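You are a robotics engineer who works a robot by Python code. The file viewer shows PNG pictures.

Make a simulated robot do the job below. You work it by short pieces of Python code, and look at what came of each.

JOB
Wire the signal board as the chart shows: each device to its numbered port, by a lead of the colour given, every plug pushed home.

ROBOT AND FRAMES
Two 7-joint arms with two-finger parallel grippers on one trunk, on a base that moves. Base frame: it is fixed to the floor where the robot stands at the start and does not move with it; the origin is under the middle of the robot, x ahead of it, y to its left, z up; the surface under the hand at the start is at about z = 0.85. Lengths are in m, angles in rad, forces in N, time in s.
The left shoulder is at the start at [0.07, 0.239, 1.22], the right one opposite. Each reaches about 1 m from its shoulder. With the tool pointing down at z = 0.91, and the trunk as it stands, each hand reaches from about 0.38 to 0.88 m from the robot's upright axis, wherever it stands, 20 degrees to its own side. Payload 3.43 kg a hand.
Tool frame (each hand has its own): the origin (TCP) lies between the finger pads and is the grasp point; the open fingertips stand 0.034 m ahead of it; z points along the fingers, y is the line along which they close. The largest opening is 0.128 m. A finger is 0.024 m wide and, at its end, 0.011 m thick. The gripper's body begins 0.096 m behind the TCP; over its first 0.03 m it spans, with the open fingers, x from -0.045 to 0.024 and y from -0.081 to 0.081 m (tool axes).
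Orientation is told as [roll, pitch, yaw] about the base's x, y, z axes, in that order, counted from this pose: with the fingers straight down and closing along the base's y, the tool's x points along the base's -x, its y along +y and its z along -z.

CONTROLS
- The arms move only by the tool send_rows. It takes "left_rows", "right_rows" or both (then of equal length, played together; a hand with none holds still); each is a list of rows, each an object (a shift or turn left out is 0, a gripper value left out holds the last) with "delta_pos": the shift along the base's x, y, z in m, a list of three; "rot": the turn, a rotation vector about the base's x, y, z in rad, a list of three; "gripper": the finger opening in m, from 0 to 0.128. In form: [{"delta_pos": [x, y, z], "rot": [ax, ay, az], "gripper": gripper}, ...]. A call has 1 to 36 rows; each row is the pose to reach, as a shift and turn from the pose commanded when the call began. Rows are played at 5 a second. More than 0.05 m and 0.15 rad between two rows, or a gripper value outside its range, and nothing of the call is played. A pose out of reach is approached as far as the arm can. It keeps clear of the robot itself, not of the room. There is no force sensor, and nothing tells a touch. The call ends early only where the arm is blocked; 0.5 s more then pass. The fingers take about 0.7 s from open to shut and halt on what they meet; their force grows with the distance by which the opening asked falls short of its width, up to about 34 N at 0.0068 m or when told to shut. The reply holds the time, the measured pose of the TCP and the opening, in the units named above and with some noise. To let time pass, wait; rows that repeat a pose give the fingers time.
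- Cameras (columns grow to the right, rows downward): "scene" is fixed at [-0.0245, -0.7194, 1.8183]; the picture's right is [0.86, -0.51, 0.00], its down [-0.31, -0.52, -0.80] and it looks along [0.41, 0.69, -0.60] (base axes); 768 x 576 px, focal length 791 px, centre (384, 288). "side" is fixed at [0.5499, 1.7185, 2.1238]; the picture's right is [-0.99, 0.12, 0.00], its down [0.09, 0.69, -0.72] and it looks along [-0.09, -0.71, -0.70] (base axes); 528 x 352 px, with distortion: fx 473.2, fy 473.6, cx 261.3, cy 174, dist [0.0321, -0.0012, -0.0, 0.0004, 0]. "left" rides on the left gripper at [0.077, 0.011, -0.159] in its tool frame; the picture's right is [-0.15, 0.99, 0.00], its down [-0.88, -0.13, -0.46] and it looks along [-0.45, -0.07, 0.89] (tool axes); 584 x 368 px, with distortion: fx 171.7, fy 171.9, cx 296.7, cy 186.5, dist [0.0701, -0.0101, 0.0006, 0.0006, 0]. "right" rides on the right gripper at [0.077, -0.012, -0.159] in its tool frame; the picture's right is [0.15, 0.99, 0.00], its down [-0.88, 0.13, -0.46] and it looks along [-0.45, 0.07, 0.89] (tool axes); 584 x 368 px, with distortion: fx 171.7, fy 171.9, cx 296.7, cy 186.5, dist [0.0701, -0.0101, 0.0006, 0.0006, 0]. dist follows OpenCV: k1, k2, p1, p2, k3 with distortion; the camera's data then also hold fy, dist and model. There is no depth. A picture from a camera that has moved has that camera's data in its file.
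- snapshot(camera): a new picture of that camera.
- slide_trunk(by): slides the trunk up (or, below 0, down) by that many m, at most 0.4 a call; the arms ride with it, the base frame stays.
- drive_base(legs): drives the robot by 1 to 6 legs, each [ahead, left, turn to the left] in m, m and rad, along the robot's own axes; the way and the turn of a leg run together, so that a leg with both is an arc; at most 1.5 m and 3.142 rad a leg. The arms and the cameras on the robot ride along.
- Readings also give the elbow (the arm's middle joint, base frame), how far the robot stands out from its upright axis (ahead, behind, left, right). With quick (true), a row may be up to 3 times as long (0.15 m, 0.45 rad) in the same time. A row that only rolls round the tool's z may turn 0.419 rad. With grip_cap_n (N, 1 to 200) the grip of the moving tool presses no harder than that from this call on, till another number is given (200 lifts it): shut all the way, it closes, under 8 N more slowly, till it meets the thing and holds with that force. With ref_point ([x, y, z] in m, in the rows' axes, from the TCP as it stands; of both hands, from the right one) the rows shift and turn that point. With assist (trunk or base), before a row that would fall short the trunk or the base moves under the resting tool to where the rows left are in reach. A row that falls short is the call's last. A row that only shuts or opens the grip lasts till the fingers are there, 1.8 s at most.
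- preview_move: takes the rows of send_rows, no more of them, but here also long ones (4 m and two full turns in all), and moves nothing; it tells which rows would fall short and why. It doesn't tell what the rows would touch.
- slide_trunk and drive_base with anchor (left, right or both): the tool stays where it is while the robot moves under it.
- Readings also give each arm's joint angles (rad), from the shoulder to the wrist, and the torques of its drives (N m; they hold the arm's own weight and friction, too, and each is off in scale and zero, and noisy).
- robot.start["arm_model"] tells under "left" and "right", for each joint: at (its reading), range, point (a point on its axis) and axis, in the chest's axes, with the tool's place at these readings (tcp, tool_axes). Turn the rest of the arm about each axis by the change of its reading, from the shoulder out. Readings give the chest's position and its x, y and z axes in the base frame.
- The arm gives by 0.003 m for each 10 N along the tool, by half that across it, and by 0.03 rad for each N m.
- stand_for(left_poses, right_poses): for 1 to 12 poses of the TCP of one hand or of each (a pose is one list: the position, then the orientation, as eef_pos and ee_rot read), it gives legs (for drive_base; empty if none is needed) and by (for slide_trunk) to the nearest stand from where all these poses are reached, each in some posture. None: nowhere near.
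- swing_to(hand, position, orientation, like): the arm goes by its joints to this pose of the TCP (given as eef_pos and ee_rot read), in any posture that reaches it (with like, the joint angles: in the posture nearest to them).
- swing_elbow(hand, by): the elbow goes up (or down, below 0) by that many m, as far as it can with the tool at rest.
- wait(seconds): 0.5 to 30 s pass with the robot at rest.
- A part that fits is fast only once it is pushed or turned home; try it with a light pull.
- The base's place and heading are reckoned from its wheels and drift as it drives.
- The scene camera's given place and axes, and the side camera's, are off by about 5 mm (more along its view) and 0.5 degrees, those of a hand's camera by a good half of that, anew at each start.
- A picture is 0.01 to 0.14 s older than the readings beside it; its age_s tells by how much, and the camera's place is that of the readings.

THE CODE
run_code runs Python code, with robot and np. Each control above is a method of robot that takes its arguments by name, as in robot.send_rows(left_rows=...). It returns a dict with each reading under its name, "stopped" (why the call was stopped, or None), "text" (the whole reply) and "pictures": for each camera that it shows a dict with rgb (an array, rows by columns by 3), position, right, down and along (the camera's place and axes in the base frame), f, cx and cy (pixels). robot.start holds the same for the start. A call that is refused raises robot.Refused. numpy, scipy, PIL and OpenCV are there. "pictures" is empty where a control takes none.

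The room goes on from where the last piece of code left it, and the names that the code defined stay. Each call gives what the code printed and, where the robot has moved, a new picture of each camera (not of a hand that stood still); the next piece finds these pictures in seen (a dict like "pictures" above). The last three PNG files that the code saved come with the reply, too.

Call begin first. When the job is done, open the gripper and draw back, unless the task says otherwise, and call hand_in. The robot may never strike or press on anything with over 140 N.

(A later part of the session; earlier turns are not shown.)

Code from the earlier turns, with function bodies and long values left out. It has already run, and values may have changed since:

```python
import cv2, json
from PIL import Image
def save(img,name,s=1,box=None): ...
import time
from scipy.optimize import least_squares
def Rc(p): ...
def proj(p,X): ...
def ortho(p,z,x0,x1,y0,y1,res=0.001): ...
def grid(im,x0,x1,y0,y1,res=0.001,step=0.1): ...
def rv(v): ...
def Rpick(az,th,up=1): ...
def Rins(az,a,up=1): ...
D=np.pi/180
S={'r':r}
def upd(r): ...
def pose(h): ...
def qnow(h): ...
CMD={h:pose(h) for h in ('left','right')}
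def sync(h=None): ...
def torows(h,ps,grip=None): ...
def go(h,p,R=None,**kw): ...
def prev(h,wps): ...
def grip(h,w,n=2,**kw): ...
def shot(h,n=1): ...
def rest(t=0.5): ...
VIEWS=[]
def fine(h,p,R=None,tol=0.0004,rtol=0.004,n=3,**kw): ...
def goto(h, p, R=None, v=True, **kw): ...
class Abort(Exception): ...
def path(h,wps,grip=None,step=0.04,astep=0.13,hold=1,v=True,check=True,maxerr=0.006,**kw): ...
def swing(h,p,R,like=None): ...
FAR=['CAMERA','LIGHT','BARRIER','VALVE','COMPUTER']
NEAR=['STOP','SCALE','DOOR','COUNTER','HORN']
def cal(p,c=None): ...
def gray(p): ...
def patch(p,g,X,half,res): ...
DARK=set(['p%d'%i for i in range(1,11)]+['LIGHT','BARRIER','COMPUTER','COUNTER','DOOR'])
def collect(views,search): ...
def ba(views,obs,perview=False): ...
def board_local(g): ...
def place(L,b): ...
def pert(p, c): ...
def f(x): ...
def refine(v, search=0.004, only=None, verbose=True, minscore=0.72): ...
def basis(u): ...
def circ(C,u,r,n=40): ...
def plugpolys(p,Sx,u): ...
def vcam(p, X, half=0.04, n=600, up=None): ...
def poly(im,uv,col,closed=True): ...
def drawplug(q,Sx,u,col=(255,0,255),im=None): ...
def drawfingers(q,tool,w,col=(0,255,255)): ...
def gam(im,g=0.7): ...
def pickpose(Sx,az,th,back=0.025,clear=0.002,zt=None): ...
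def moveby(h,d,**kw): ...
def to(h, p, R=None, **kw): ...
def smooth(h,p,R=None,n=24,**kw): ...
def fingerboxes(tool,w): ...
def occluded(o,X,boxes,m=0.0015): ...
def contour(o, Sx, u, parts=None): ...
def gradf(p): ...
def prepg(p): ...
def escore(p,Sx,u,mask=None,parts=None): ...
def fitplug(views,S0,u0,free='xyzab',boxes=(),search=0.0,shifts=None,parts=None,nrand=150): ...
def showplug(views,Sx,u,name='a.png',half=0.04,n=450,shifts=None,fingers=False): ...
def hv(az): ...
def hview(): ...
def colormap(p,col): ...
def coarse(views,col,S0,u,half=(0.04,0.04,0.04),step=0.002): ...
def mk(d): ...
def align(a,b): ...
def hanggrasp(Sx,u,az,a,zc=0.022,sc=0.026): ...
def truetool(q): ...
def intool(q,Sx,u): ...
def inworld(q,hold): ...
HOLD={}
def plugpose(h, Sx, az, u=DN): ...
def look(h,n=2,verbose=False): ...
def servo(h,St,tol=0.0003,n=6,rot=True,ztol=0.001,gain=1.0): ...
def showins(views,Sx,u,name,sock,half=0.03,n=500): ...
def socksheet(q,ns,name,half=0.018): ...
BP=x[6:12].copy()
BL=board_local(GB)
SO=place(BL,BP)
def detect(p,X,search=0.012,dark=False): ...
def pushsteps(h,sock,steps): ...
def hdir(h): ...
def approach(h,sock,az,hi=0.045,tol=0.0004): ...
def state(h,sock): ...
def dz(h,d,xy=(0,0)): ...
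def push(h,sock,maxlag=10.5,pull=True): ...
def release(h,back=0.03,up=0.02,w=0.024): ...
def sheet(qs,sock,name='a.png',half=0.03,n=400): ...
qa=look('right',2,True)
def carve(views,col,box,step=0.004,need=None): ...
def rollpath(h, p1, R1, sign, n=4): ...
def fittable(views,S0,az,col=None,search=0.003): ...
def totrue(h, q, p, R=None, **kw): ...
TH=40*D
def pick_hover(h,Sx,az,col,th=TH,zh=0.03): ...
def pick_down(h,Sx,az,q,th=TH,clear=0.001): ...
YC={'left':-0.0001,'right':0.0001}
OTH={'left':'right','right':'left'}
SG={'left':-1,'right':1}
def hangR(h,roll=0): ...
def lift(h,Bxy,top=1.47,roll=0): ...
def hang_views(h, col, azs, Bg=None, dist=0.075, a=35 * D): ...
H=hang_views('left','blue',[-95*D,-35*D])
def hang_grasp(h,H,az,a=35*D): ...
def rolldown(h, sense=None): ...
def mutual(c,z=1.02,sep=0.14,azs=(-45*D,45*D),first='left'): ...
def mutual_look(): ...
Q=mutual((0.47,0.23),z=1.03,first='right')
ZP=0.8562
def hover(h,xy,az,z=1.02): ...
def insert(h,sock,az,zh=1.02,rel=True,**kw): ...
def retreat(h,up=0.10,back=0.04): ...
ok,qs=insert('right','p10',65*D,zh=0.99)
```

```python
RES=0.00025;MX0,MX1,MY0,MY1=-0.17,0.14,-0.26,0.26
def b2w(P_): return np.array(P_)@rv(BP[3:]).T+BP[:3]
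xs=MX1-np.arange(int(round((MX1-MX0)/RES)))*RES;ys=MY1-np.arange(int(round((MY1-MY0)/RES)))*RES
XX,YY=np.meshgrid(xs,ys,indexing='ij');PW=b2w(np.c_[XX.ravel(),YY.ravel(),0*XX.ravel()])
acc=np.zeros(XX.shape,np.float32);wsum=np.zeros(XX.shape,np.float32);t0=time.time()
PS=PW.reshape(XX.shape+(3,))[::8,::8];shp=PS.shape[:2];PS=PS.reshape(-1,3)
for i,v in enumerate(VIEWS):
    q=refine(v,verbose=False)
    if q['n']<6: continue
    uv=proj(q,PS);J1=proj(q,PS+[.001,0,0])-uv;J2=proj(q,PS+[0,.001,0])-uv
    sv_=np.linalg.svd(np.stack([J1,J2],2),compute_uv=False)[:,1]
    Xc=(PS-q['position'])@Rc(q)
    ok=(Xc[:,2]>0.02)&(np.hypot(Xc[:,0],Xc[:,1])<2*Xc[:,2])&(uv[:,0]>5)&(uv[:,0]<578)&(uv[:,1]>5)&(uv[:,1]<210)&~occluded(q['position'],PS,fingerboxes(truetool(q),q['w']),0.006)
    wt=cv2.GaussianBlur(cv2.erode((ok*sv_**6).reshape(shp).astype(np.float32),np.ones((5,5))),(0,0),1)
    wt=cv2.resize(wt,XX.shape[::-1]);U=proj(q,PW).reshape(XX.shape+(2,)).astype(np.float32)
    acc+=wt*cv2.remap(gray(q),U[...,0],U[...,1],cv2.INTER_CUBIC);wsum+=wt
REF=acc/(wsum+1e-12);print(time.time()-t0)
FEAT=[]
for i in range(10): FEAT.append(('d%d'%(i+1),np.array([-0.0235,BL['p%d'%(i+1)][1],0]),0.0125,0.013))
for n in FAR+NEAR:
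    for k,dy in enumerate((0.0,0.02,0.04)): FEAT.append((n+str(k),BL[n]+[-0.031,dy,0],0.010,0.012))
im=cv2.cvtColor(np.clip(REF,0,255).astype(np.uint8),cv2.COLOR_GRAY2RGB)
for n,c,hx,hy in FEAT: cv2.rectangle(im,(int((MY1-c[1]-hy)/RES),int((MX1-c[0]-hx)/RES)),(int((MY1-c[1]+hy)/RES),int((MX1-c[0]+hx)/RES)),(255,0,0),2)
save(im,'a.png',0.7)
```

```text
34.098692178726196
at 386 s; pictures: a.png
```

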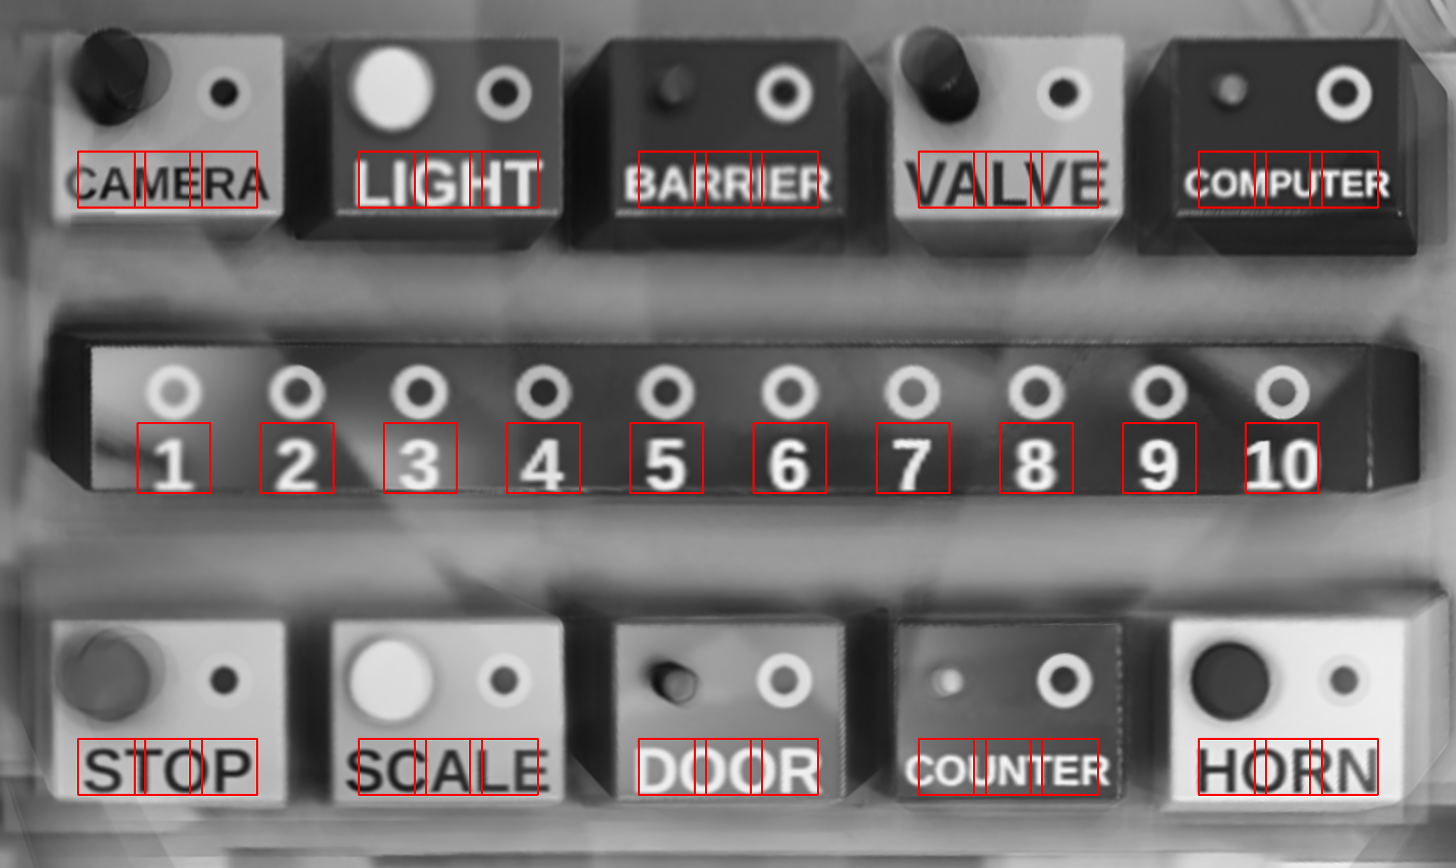

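```python
FEAT=[]
for i in range(10): FEAT.append(('d%d'%(i+1),np.array([-0.023,BL['p%d'%(i+1)][1],0]),20,28))
for n in FAR+NEAR:
    for k,dy in enumerate((0.002,0.038)): FEAT.append((n[:3]+str(k),BL[n]+[-0.031,dy,0],18,36))
def featdet(p,g,ft,search=0.004):
    n,c,hx,hy=ft;X=b2w(c);Rb=rv(BP[3:])
    Xc=Rc(p).T@(X-p['position'])
    if Xc[2]<0.03 or np.hypot(*Xc[:2])>2.0*Xc[2]: return None
    uv=proj(p,X)
    if not(15<uv[0]<p['rgb'].shape[1]-15 and 12<uv[1]<p['rgb'].shape[0]-12): return None
    J=np.c_[proj(p,X-0.0005*Rb[:,0])-uv,proj(p,X-0.0005*Rb[:,1])-uv];sv=np.linalg.svd(J)[1]*2
    if sv[1]<0.24: return None
    m=int(round(search/0.0005));pad=12
    def grd(a,b):
        A,Bb=np.meshgrid(np.arange(-a,a+1),np.arange(-b,b+1),indexing='ij');return c[0]-A*0.0005,c[1]-Bb*0.0005
    x_,y_=grd(hx+pad,hy+pad);T=cv2.remap(REF,((MY1-y_)/RES).astype(np.float32),((MX1-x_)/RES).astype(np.float32),cv2.INTER_LINEAR)
    Ji=np.linalg.inv(J);C=0.55**2*Ji@Ji.T+0.05*np.eye(2);a=np.arange(-pad,pad+1);A,Bb=np.meshgrid(a,a,indexing='ij');Ci=np.linalg.inv(C)
    K=np.exp(-0.5*(Ci[0,0]*A*A+2*Ci[0,1]*A*Bb+Ci[1,1]*Bb*Bb)).astype(np.float32);T=cv2.filter2D(T,-1,K/K.sum())
    T=(T-cv2.GaussianBlur(T,(0,0),7))[pad:-pad,pad:-pad]
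    x_,y_=grd(hx+m+pad,hy+m+pad);U=proj(p,b2w(np.c_[x_.ravel(),y_.ravel(),0*x_.ravel()])).reshape(x_.shape+(2,)).astype(np.float32)
    I=cv2.remap(g,U[...,0],U[...,1],cv2.INTER_CUBIC,borderMode=cv2.BORDER_REPLICATE);I=(I-cv2.GaussianBlur(I,(0,0),7))[pad:-pad,pad:-pad]
    s=cv2.matchTemplate(I,T,cv2.TM_CCOEFF_NORMED);i,j=np.unravel_index(s.argmax(),s.shape)
    if not(0<i<s.shape[0]-1 and 0<j<s.shape[1]-1): return None
    z=s[i-1:i+2,j-1:j+2].astype(float);gr=np.array([z[2,1]-z[0,1],z[1,2]-z[1,0]])/2;hxy=(z[2,2]+z[0,0]-z[2,0]-z[0,2])/4
    Hs=np.array([[z[2,1]+z[0,1]-2*z[1,1],hxy],[hxy,z[1,2]+z[1,0]-2*z[1,1]]]);d=np.clip(-np.linalg.solve(Hs-1e-9*np.eye(2),gr),-1,1)+[i-m,j-m]
    return dict(uv=proj(p,b2w(c-np.r_[d*0.0005,0])),score=float(s.max()),X=X)
FILLED={'p6','COMPUTER','p10','VALVE'}
def landmarks(p,search=0.004):
    ob=[];g=gray(p)
    for n,X in SO.items():
        if n in FILLED: continue
        d=detect(p,X,search,n in DARK)
        if d and d['score']>0.8 and d['asym']<0.33: ob.append((n,X,d['uv'],0.1))
    for ft in FEAT:
        d=featdet(p,g,ft,search)
        if d and d['score']>0.85: ob.append((ft[0],d['X'],d['uv'],0.12 if d['score']>0.93 else 0.25))
    return ob
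def refine(v,search=0.004,verbose=True,prior=(0.001,0.002),pre=False):
    p=v if pre else cal(v);ob=landmarks(p,search)
    if not ob:
        if verbose: print('refine: no landmarks')
        q=dict(p);q['c']=np.zeros(6);q['n']=0;return q
    def solve(ob):
        X=np.array([o[1] for o in ob]);U=np.array([o[2] for o in ob]);sg=np.array([o[3] for o in ob])[:,None]
        f=lambda c:np.r_[((proj(pert(p,c),X)-U)/sg).ravel(),c/np.array([prior[0]]*3+[prior[1]]*3)]
        o=least_squares(f,np.zeros(6),loss='soft_l1',f_scale=2,x_scale=0.001)
        return o,np.linalg.norm(o.fun[:-6].reshape(-1,2),axis=1)
    o,e=solve(ob)
    while e.max()>4 and len(ob)>2:
        ob.pop(int(e.argmax())); o,e=solve(ob)
    q=pert(p,o.x);q['c']=o.x;q['n']=len(ob);q['ob']=ob
    if verbose: print('refine n',len(ob),'c',(o.x*1e3).round(1),'rms',np.sqrt((e**2).mean()).round(1))
    return q
for q in qs+[Q['left'],Q['right'],qa]:
    t0=time.time();q2=refine(q,pre=True,prior=(0.002,0.004));print([(o[0],np.linalg.norm(proj(q2,o[1])-o[2]).round(2).item()) for o in q2['ob']],round(time.time()-t0,2))
q2=refine(qs[1],pre=True,prior=(0.002,0.004));print((inworld(q2,HOLD['right'])[0]-SO['p10'])*1e3)
```

```text
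refine n 10 c [-0.1  1.2 -0.8  0.7  1.4 -0.6] rms 0.6
[('COUNTER', 0.12), ('d8', 0.1), ('d9', 0.09), ('d10', 0.09), ('COM0', 0.15), ('COM1', 0.07), ('COU0', 0.11), ('COU1', 0.04), ('HOR0', 0.02), ('HOR1', 0.07)] 0.36
refine n 11 c [-0.   0.8 -0.6  1.   1.3 -0.2] rms 1.4
[('COUNTER', 0.12), ('HORN', 0.4), ('d8', 0.09), ('d9', 0.13), ('d10', 0.05), ('COM0', 0.15), ('COM1', 0.12), ('COU0', 0.2), ('COU1', 0.11), ('HOR0', 0.17), ('HOR1', 0.15)] 0.3
refine n 6 c [ 0.   0.8 -0.9  2.   1.  -0.1] rms 1.3
[('HORN', 0.28), ('d10', 0.04), ('COM0', 0.1), ('COU0', 0.06), ('HOR0', 0.13), ('HOR1', 0.09)] 0.28
refine n 26 c [-0.1  0.3 -0.2 -1.  -0.4 -0.2] rms 0.6
[('p4', 0.03), ('p5', 0.02), ('p7', 0.03), ('p8', 0.07), ('p9', 0.09), ('LIGHT', 0.07), ('BARRIER', 0.02), ('DOOR', 0.08), ('COUNTER', 0.04), ('HORN', 0.1), ('d5', 0.07), ('d6', 0.04), ('d7', 0.06), ('d8', 0.08), ('d9', 0.11), ('d10', 0.07), ('LIG0', 0.02), ('LIG1', 0.04), ('BAR0', 0.11), ('BAR1', 0.03), ('VAL1', 0.06), ('COM1', 0.16), ('COU0', 0.03), ('COU1', 0.08), ('HOR0', 0.05), ('HOR1', 0.08)] 0.61
refine n 29 c [ 0.3 -0.1 -0.   0.5  0.8  0.2] rms 0.9
[('p3', 0.03), ('p4', 0.02), ('p5', 0.08), ('p7', 0.03), ('p8', 0.03), ('p9', 0.07), ('STOP', 0.09), ('SCALE', 0.08), ('BARRIER', 0.19), ('DOOR', 0.03), ('COUNTER', 0.07), ('d4', 0.12), ('d5', 0.09), ('d6', 0.13), ('d7', 0.22), ('d8', 0.04), ('d9', 0.09), ('d10', 0.22), ('BAR0', 0.26), ('VAL0', 0.14), ('VAL1', 0.18), ('COM0', 0.1), ('COM1', 0.06), ('SCA0', 0.11), ('SCA1', 0.01), ('DOO0', 0.08), ('DOO1', 0.08), ('COU0', 0.08), ('COU1', 0.14)] 0.45
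refine n 27 c [ 0.2  0.3 -0.4  0.2  1.3 -0.4] rms 0.8
[('p7', 0.02), ('p8', 0.06), ('p9', 0.07), ('STOP', 0.08), ('SCALE', 0.09), ('BARRIER', 0.05), ('DOOR', 0.16), ('COUNTER', 0.11), ('HORN', 0.22), ('d5', 0.13), ('d6', 0.07), ('d7', 0.1), ('d8', 0.09), ('d9', 0.01), ('d10', 0.02), ('VAL0', 0.16), ('VAL1', 0.16), ('COM0', 0.06), ('COM1', 0.06), ('SCA0', 0.08), ('SCA1', 0.07), ('DOO0', 0.11), ('DOO1', 0.08), ('COU0', 0.1), ('COU1', 0.05), ('HOR0', 0.08), ('HOR1', 0.07)] 0.52
refine n 11 c [-0.   0.8 -0.6  1.   1.3 -0.2] rms 1.4
[0.3778 0.2925 1.2731]
at 386 s; pictures: none, as the robot has not moved
```

```python
go('right',(0.64,-0.09,1.04),Rins(15*D,10*D),grip=0.128);rest();qa=look('right',2,True)
Bx=(0.52,0.92,-0.24,0.16)
Image.fromarray(grid(ortho(qa,ZP,*Bx,res=0.0005),*Bx,res=0.0005,step=0.05)).save('a.png')
for S0 in ((0.709,0.011),(0.744,-0.003)):
    Sx,az=fittable([qa],S0,64*D,'blue');pp,Rp=pickpose(Sx,az,TH,clear=0.001)
    print(Sx,az/D,prev('right',rollpath('right',pp+[0,0,0.13],Rp,1)+[(pp,Rp)]))
```

```text
right at [ 0.6379 -0.0867  1.0406] err mm [-2.1  3.3  0.6] rot [-0.002 -0.001 -0.   ] w 0.1277 q [ 1.41  0.71 -1.13  1.2   1.3  -1.65  0.16]
refine n 11 c [-0.1  0.4 -0.7  1.5 -0.7 -0.4] rms 0.7
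[0.7128 0.0123 0.8562] 57.923854632543254 every row is in reach
[ 0.7417 -0.0052  0.8562] 65.0045095469602 right hand would fall short: row 10 (row 10: the arm is stretched; short by 0.041 m and 0.0 rad; the last pose is in reach with the trunk moved by -0.05 m; with assist the robot looks for a place from which the rows are in reach)
at 388 s; pictures: scene, right, side, a.png
```

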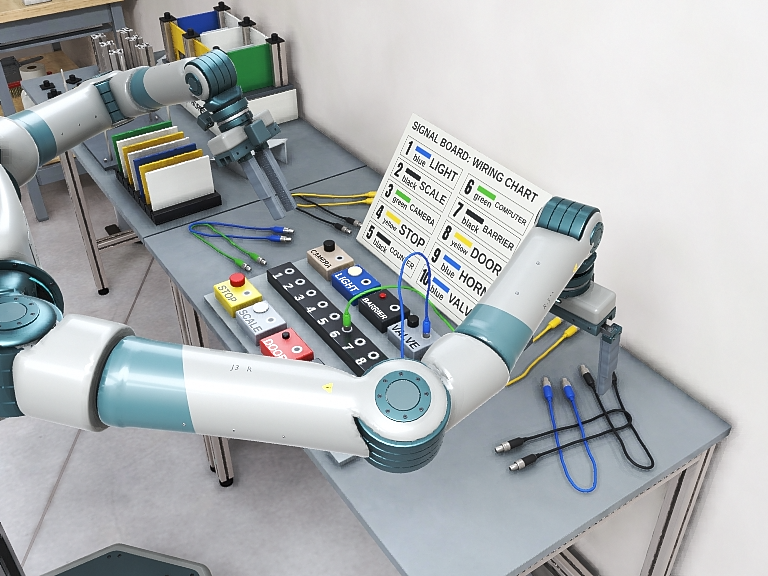

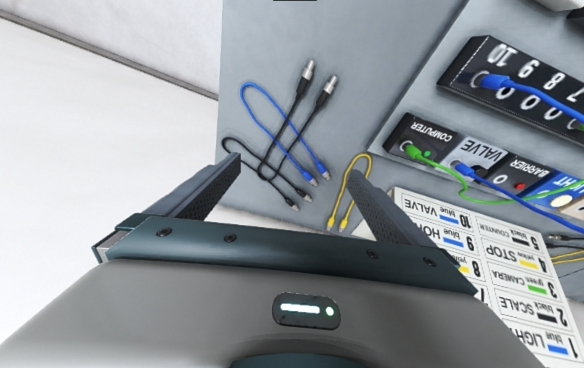

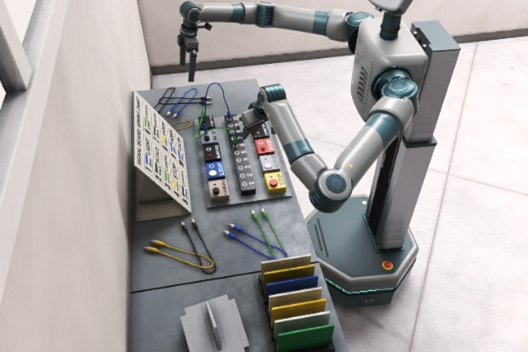

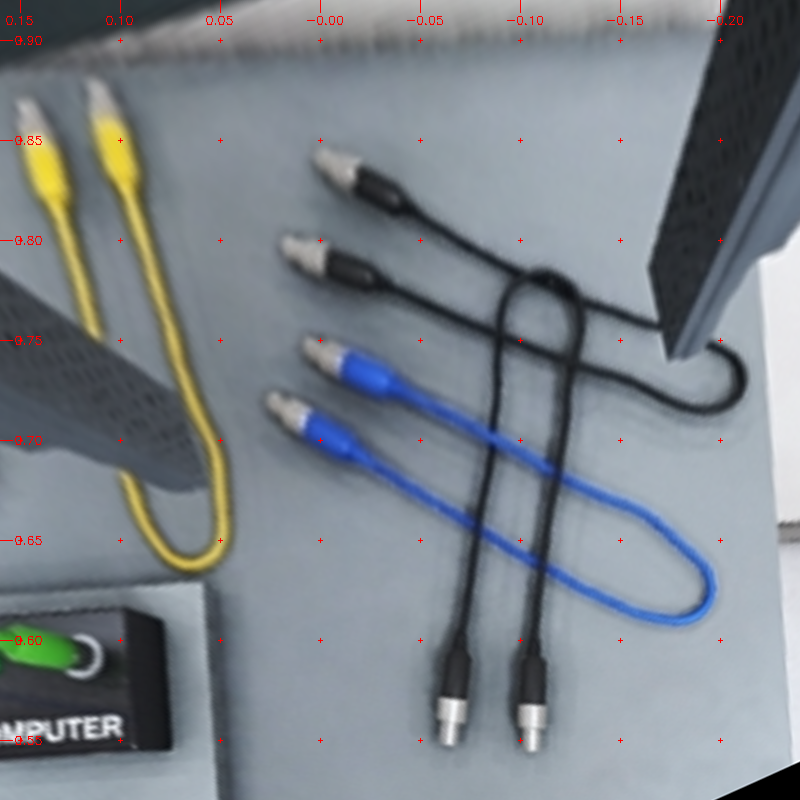

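```python
go('right',(0.745,-0.09,0.95),Rins(0*D,35*D));rest();qb=look('right',3,True)
w=vcam(qb,np.array([0.70,-0.10,0.855]),0.07,1000);Image.fromarray(gam(w['rgb'],0.8)).save('a.png')
```

```text
right at [ 0.746  -0.0864  0.9517] err mm [1.  3.6 1.7] rot [0.002 0.002 0.004] w 0.1277 q [ 1.24  0.65 -1.13  1.11  0.99 -1.09  0.43]
refine: no landmarks
at 390 s; pictures: scene, right, side, a.png
```

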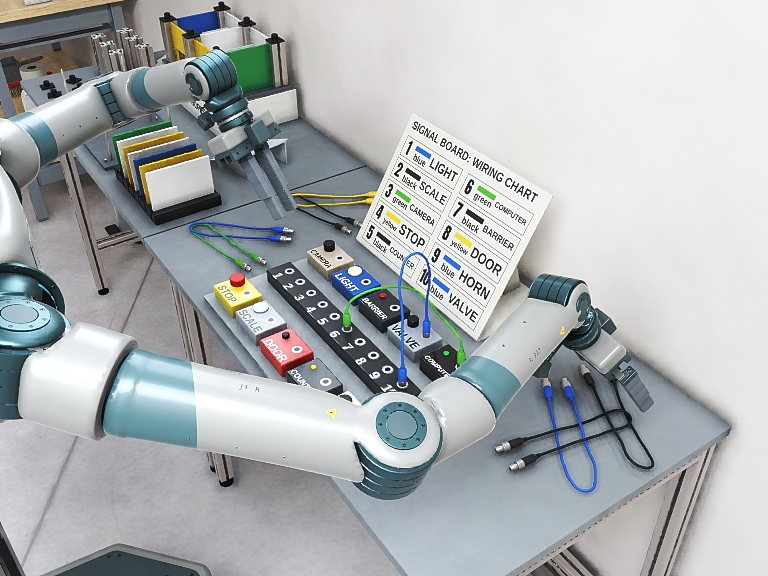

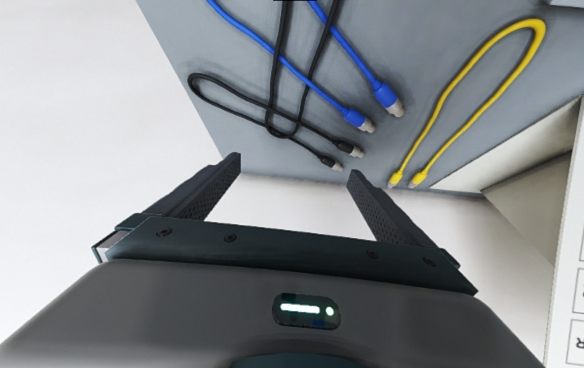

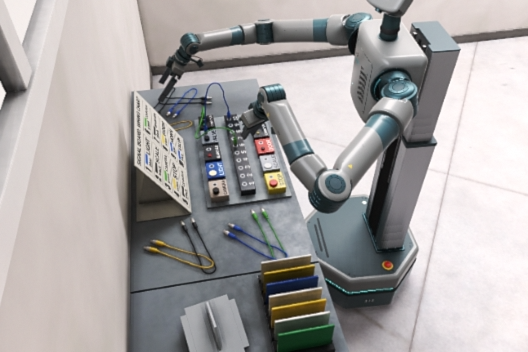

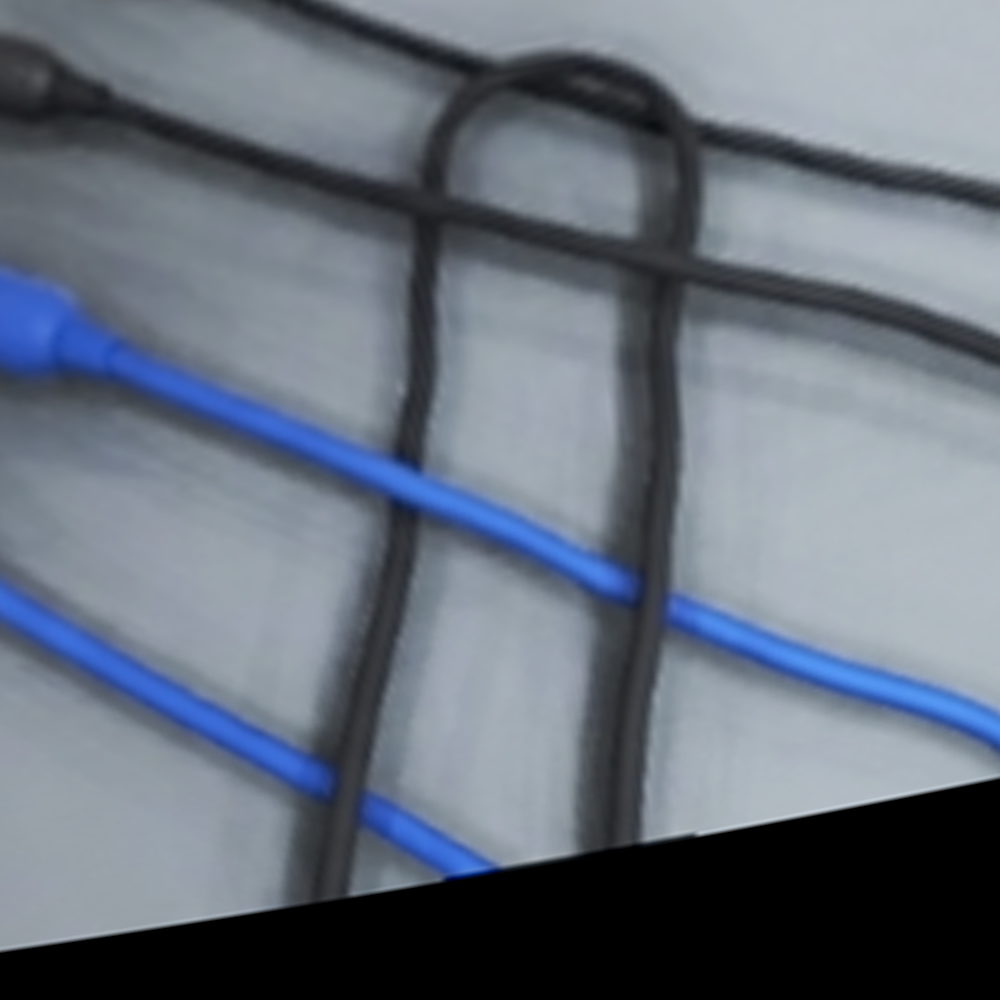

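```python
def reloc(views):
    # move the board model into the drifted odometry frame
    global BP,SO
    for search in (0.014,0.004):
        ob=[]
        for v in views:
            q=refine(v,search=search,prior=(0.01,0.02),verbose=False)
            if q['n']>=4: ob.append((cal(v),[( (o[1]-BP[:3])@rv(BP[3:]),o[2]) for o in q['ob']]))
        def f(x):
            R=rv(BP[3:]*[1,1,0]+[0,0,BP[5]+x[3]]);out=[]
            for k,(p,os) in enumerate(ob):
                c=x[4+6*k:10+6*k];X=np.array([o[0] for o in os])@R.T+BP[:3]+x[:3]
                out+=[((proj(pert(p,c),X)-np.array([o[1] for o in os]))/0.12).ravel(),c/np.array([.0007]*3+[.001]*3)]
            return np.concatenate(out+[[x[2]/0.0005]])
        o=least_squares(f,np.zeros(4+6*len(ob)),loss='soft_l1',f_scale=2,x_scale=0.001);d=o.x[:4]
        print('reloc',[len(b[1]) for b in ob],(d*1e3).round(1));BP=BP+np.r_[d[:3],0,0,d[3]];SO=place(BL,BP)
def drive(legs):
    r=upd(robot.drive_base(legs=legs));rest(1);sync();print(r['robot x, y, heading'],[l for l in r['text'].split('\n') if not l.startswith(('clock','left_','right_','trunk travel','robot x','stands out','chest'))])
BPOLD=BP.copy()
go('right',(0.70,-0.09,1.06),Rins(10*D,20*D));go('right',(0.42,0.0,1.14),Rins(30*D,10*D))
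go('left',(0.36,0.56,1.14),Rins(-30*D,10*D),grip=0.128)
drive([[0.1,-0.12,0]])
vs=[shot('left',2),shot('right',2)]
go('right',(0.52,-0.03,1.06),Rins(40*D,10*D),v=False);go('left',(0.48,0.42,1.06),Rins(-30*D,10*D),v=False);rest()
vs+=[shot('left',2),shot('right',2)];reloc(vs);print(BP-BPOLD)
```

```text
right at [ 0.7002 -0.0877  1.0597] err mm [ 0.2  2.3 -0.3] rot [-0.004 -0.002 -0.003] w 0.1277 q [ 1.44  0.64 -1.1   1.06  1.21 -1.5   0.16]
right at [0.4196 0.0013 1.1369] err mm [-0.4  1.3 -3.1] rot [-0.001 -0.004 -0.004] w 0.1277 q [ 1.48  0.95 -1.08  2.05  1.62 -1.82  0.55]
left at [0.3626 0.5606 1.1384] err mm [ 2.6  0.6 -1.6] rot [ 0.     0.004 -0.005] w 0.1274 q [ 1.49  0.98 -1.06  2.22  1.7  -1.82  0.73]
[-0.0308, 0.1742, -0.008] []
reloc [35, 23, 35, 24] [ 0.3 -0.4  0.2  0.5]
reloc [35, 23, 35, 24] [ 0.  -0.   0.1  0. ]
[ 0.0003 -0.0004  0.0003  0.      0.      0.0005]
at 403 s; pictures: scene, right, left, side
```

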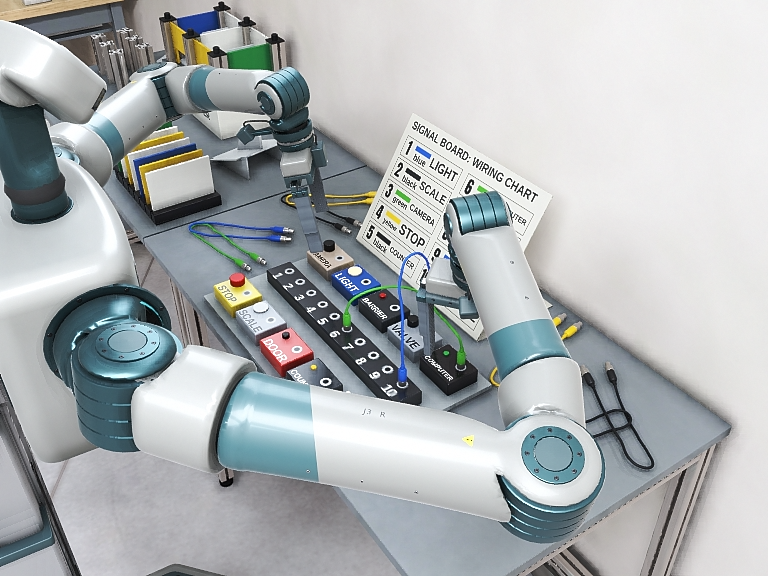

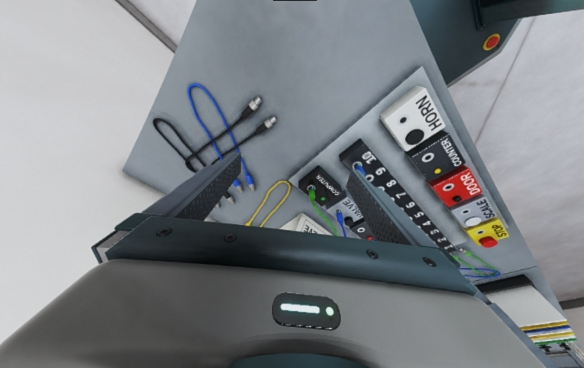

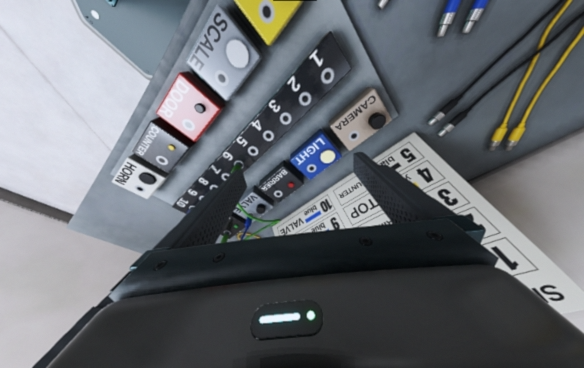

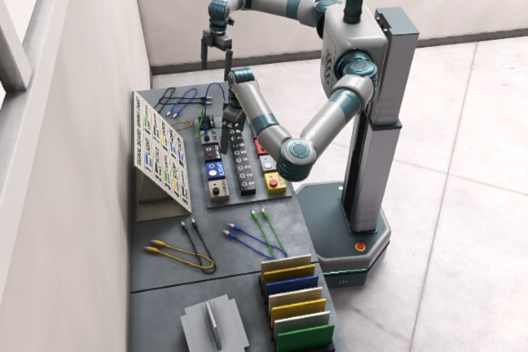

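```python
go('left',(0.42,0.52,1.12),Rins(-60*D,25*D),grip=0.08,v=False)
Sx,az=fittable([qa],(0.793,0.007),71*D,'black');print(Sx,az/D)
pp,Rp=pickpose(Sx,az,TH,clear=0.001)
path('right',rollpath('right',(0.66,-0.07,1.06),Rp,1),grip=0.026)
go('right',pp+[0,0,0.09],Rp)
Sx,az,qh=pick_hover('right',Sx,az,'black')
showplug([qh],Sx,hv(az),half=0.035,n=450,fingers=True)
```

```text
[0.7919 0.0035 0.8562] 67.77850658105122
right at [ 0.6611 -0.0725  1.0615] err mm [ 1.1 -2.5  1.5] rot [0.001 0.    0.001] w 0.0258 q [ 1.11  0.92 -0.96  1.62  1.82 -1.1   2.47]
right at [ 0.7771 -0.0364  0.973 ] err mm [1.6 0.2 1.7] rot [ 0.001 -0.001  0.001] w 0.0258 q [ 1.14  0.61 -1.    1.07  1.81 -1.11  2.15]
refine n 3 c [ 0.7 -0.3 -0.3  3.1 -0.6  2.2] rms 0.5
fit [0.7922 0.0039 0.8562] 69.4 moved mm [0.3 0.4 0. ]
at 413 s; pictures: scene, right, left, side, a.png
```

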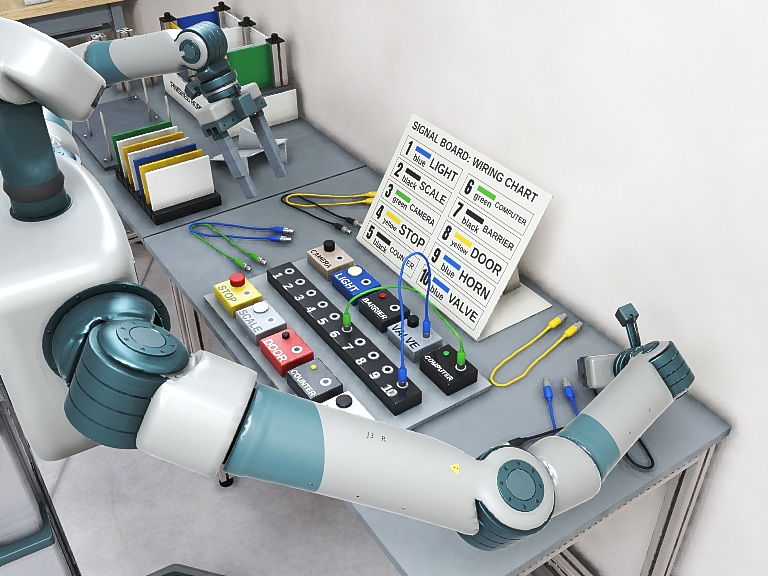

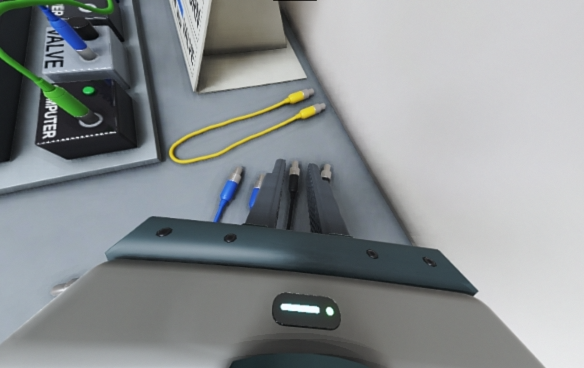

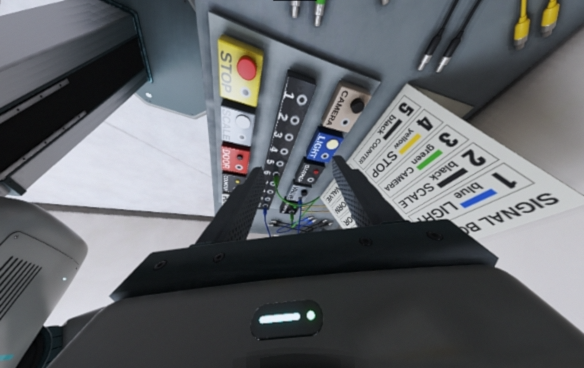

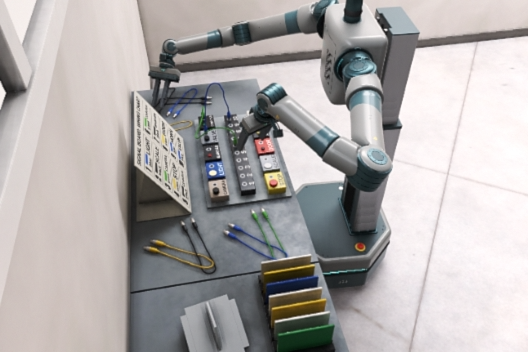

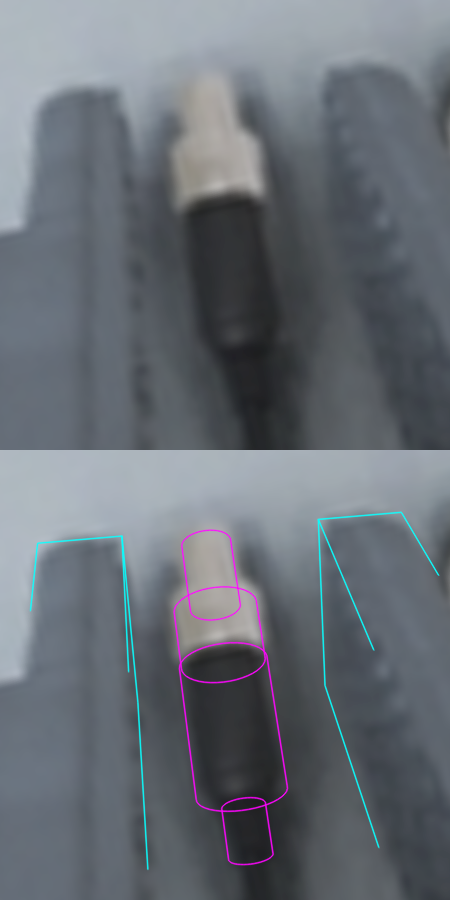

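```python
q0,q1=pick_down('right',Sx,az,qh)
showplug([q0,q1],*inworld(q1,HOLD['right']),half=0.035,n=400,fingers=True)
moveby('right',[0,0,0.03],step=0.01,v=False)
go('right',(0.76,-0.04,1.06),step=0.02);rest()
save(shot('side',3)['rgb'],'b.png',6,(130,60,260,140))
save(shot('scene',2)['rgb'],'c.png',4,(480,250,740,520))
```

```text
pick err mm [ 0.6  0.  -0.7] n 1
w 0.0121
hold [ 0.0096 -0.0004  0.049 ] [0.6416 0.0008 0.767 ]
right at [ 0.7628 -0.0396  1.0607] err mm [2.8 0.4 0.7] rot [0.003 0.003 0.003] w 0.0121 q [ 1.25  0.67 -1.    1.19  1.84 -1.19  2.28]
at 422 s; pictures: scene, right, side, a.png, b.png, c.png
```

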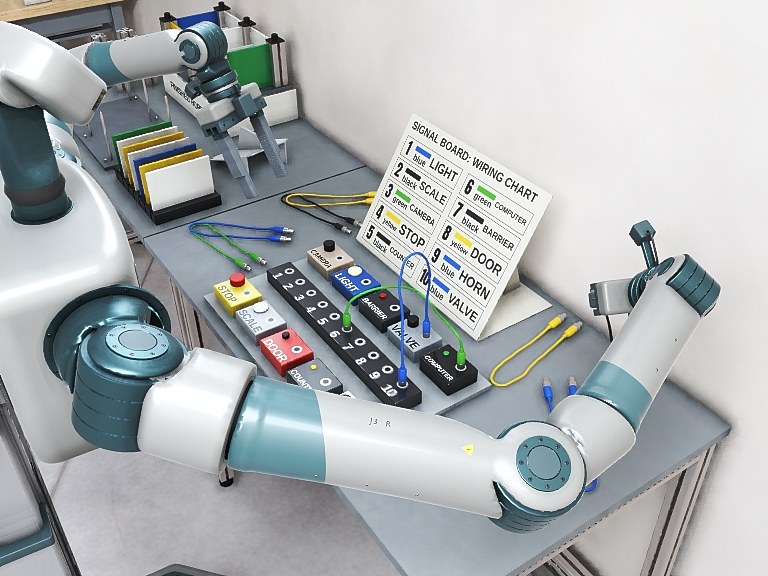

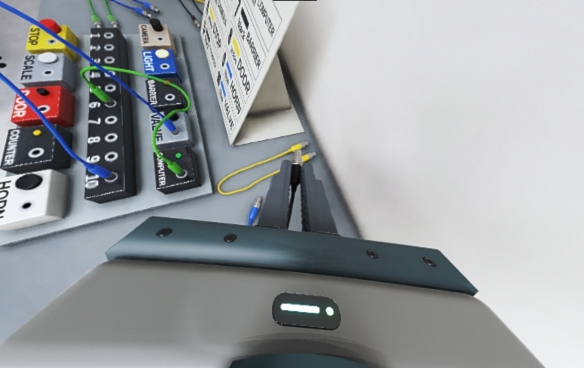

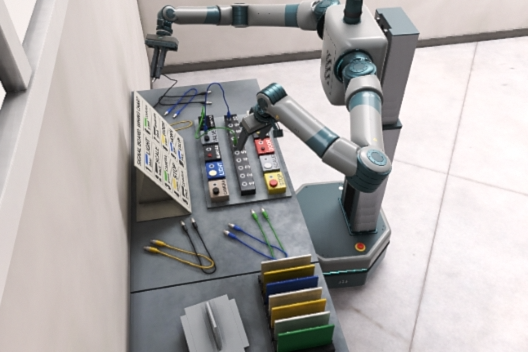

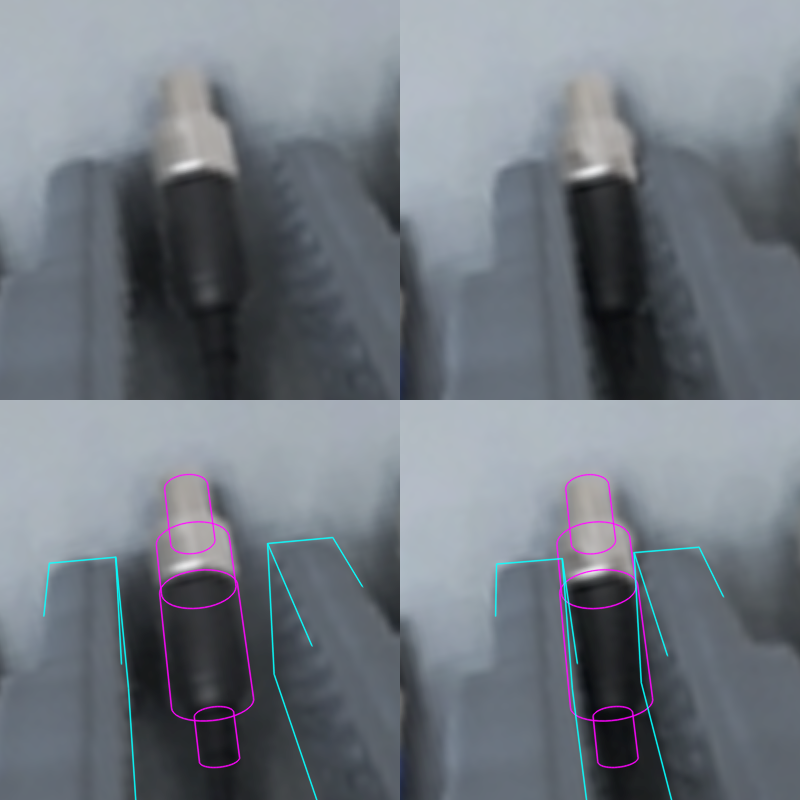

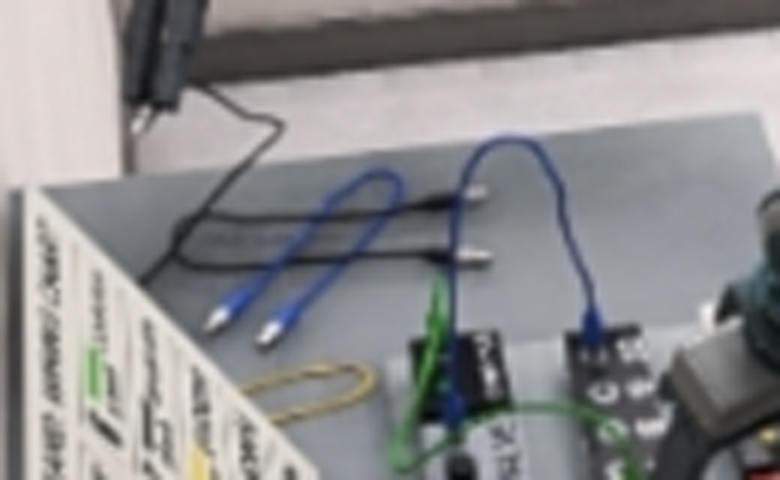

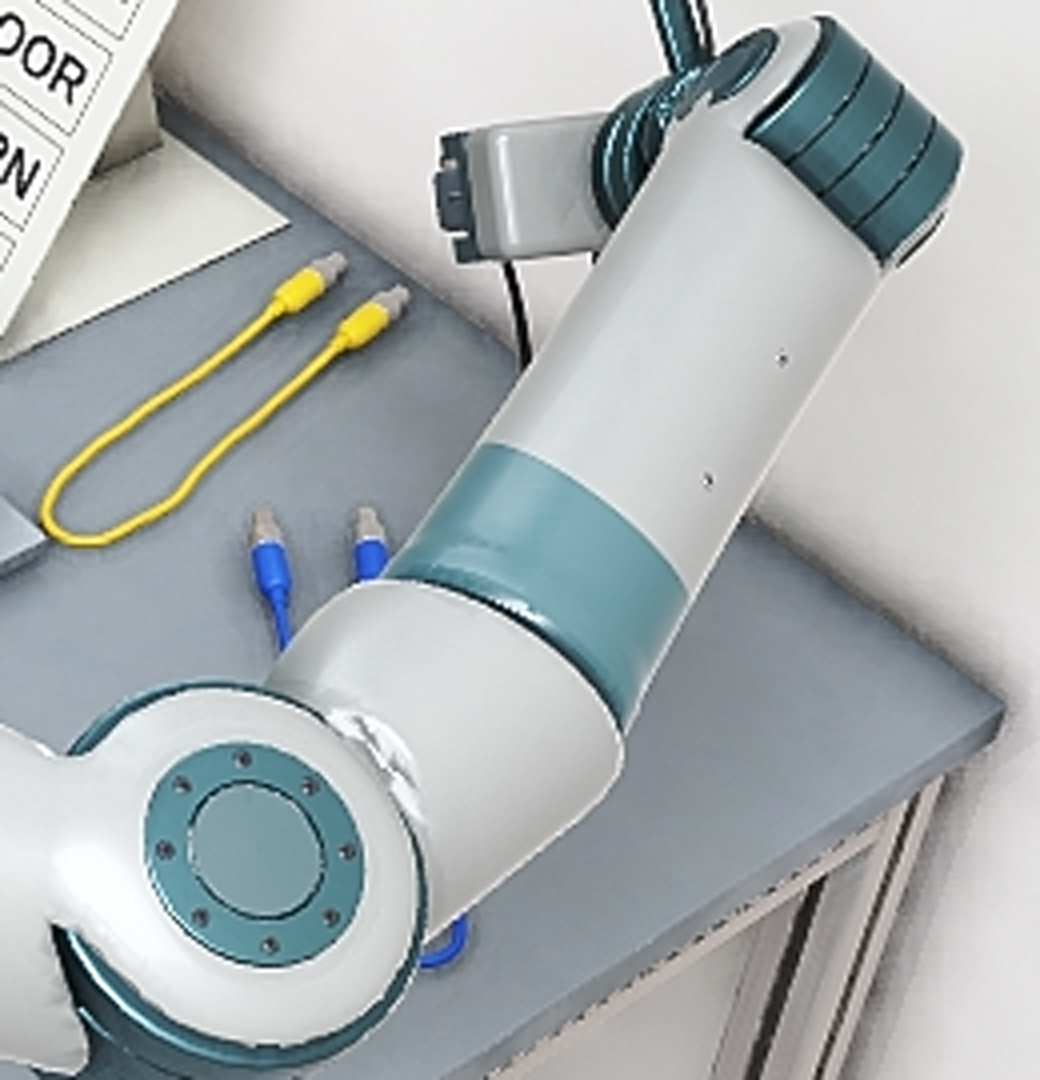

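```python
def reach(h,wps): return 'every row is in reach' in prev(h,wps)
Rh=Rpick(70*D,TH)
for xx in (0.79,0.77,0.75,0.73,0.71):
    wp=[((xx,-0.01,1.22),Rh),((xx,0.0,1.34),Rh),((xx-0.03,0.0,1.40),Rh)]
    if reach('right',wp): break
print(xx,prev('right',wp))
path('right',wp[:1],step=0.02);rest();s1=shot('side',2)
path('right',wp[1:],step=0.01);rest();s2=shot('side',2)
save(np.hstack([s1['rgb'][0:140,120:240],s2['rgb'][0:140,120:240]]),'b.png',5)
```

```text
0.79 every row is in reach
right at [ 0.7902 -0.0091  1.2202] err mm [0.2 0.9 0.2] rot [0.001 0.003 0.002] w 0.0121 q [ 1.52  0.53 -0.98  0.98  1.83 -1.38  2.35]
right at [ 0.7603 -0.0001  1.3993] err mm [ 0.3 -0.1 -0.7] rot [0.001 0.003 0.002] w 0.0121 q [ 1.8   0.44 -0.96  0.81  1.85 -1.59  2.46]
at 433 s; pictures: scene, right, side, b.png
```

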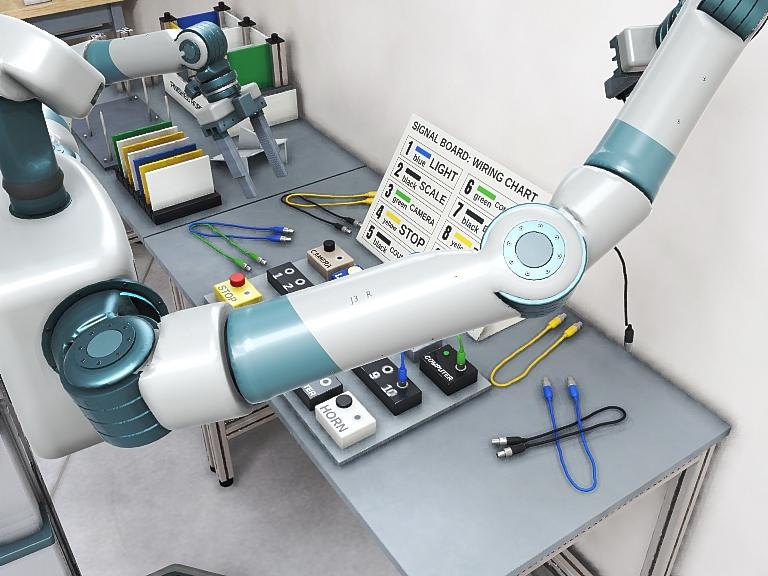

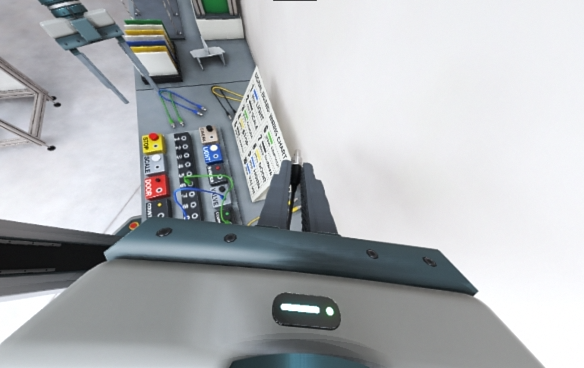

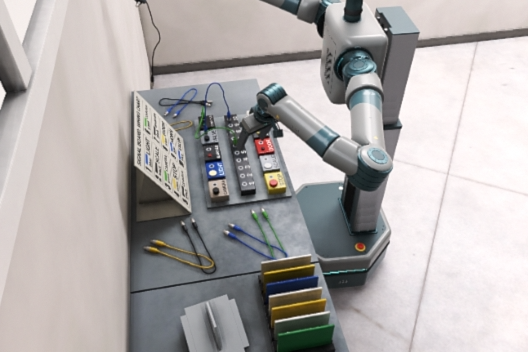

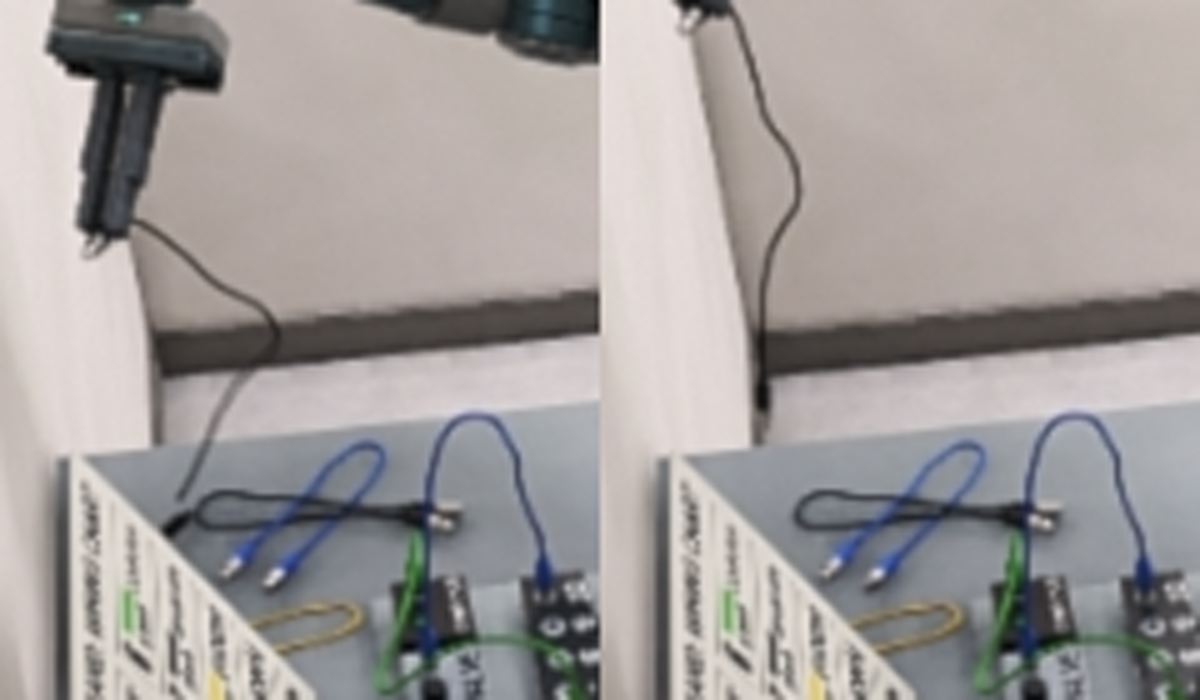

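```python
smooth('right',(0.55,0.0,1.49),hangR('right'),n=24)
drive([[-0.12,0.11,0]])
smooth('right',(0.40,0.36,1.49),n=24)
vs=[]
for p,R in (((0.40,0.50,1.08),Rins(-40*D,15*D)),((0.44,0.52,1.06),Rins(-80*D,30*D)),((0.46,0.50,1.08),Rins(-10*D,0))):
    go('left',p,R,grip=0.12,v=False);rest();vs.append(shot('left',2))
reloc(vs)
H=hang_views('left','black',[-95*D,-40*D])
showplug(H['HV'],H['S'],H['u'],half=0.035,n=450,shifts=H['sh'])
```

```text
right at [ 0.5517 -0.0009  1.4904] err mm [ 1.7 -0.9  0.4] rot [-0.002  0.001  0.003] w 0.0121 q [ 1.89  0.65 -0.9   1.31  2.21 -1.72  2.68]
[-0.1486, 0.281, -0.003] []
right at [0.4009 0.3594 1.4896] err mm [ 0.9 -0.6 -0.4] rot [0.    0.001 0.002] w 0.0121 q [ 1.94  0.3  -1.    1.41  2.06 -1.41  2.98]
reloc [31, 22, 37] [-1.6  1.5 -0.2  1.6]
reloc [31, 22, 37] [ 0.   0.  -0.1 -0. ]
refine n 25 c [ 0.1 -1.1 -1.4  0.2 -0.1  0.4] rms 0.7
refine n 34 c [ 0.4  0.8 -0.9  0.2 -0.8 -1.5] rms 0.6
hang [0.4019 0.3144 1.057 ] [ 0.0068  0.0622 -0.998 ] coarse 0.89 offset [ 0.0029 -0.0453 -0.4324]
at 483 s; pictures: scene, right, left, side, a.png
```

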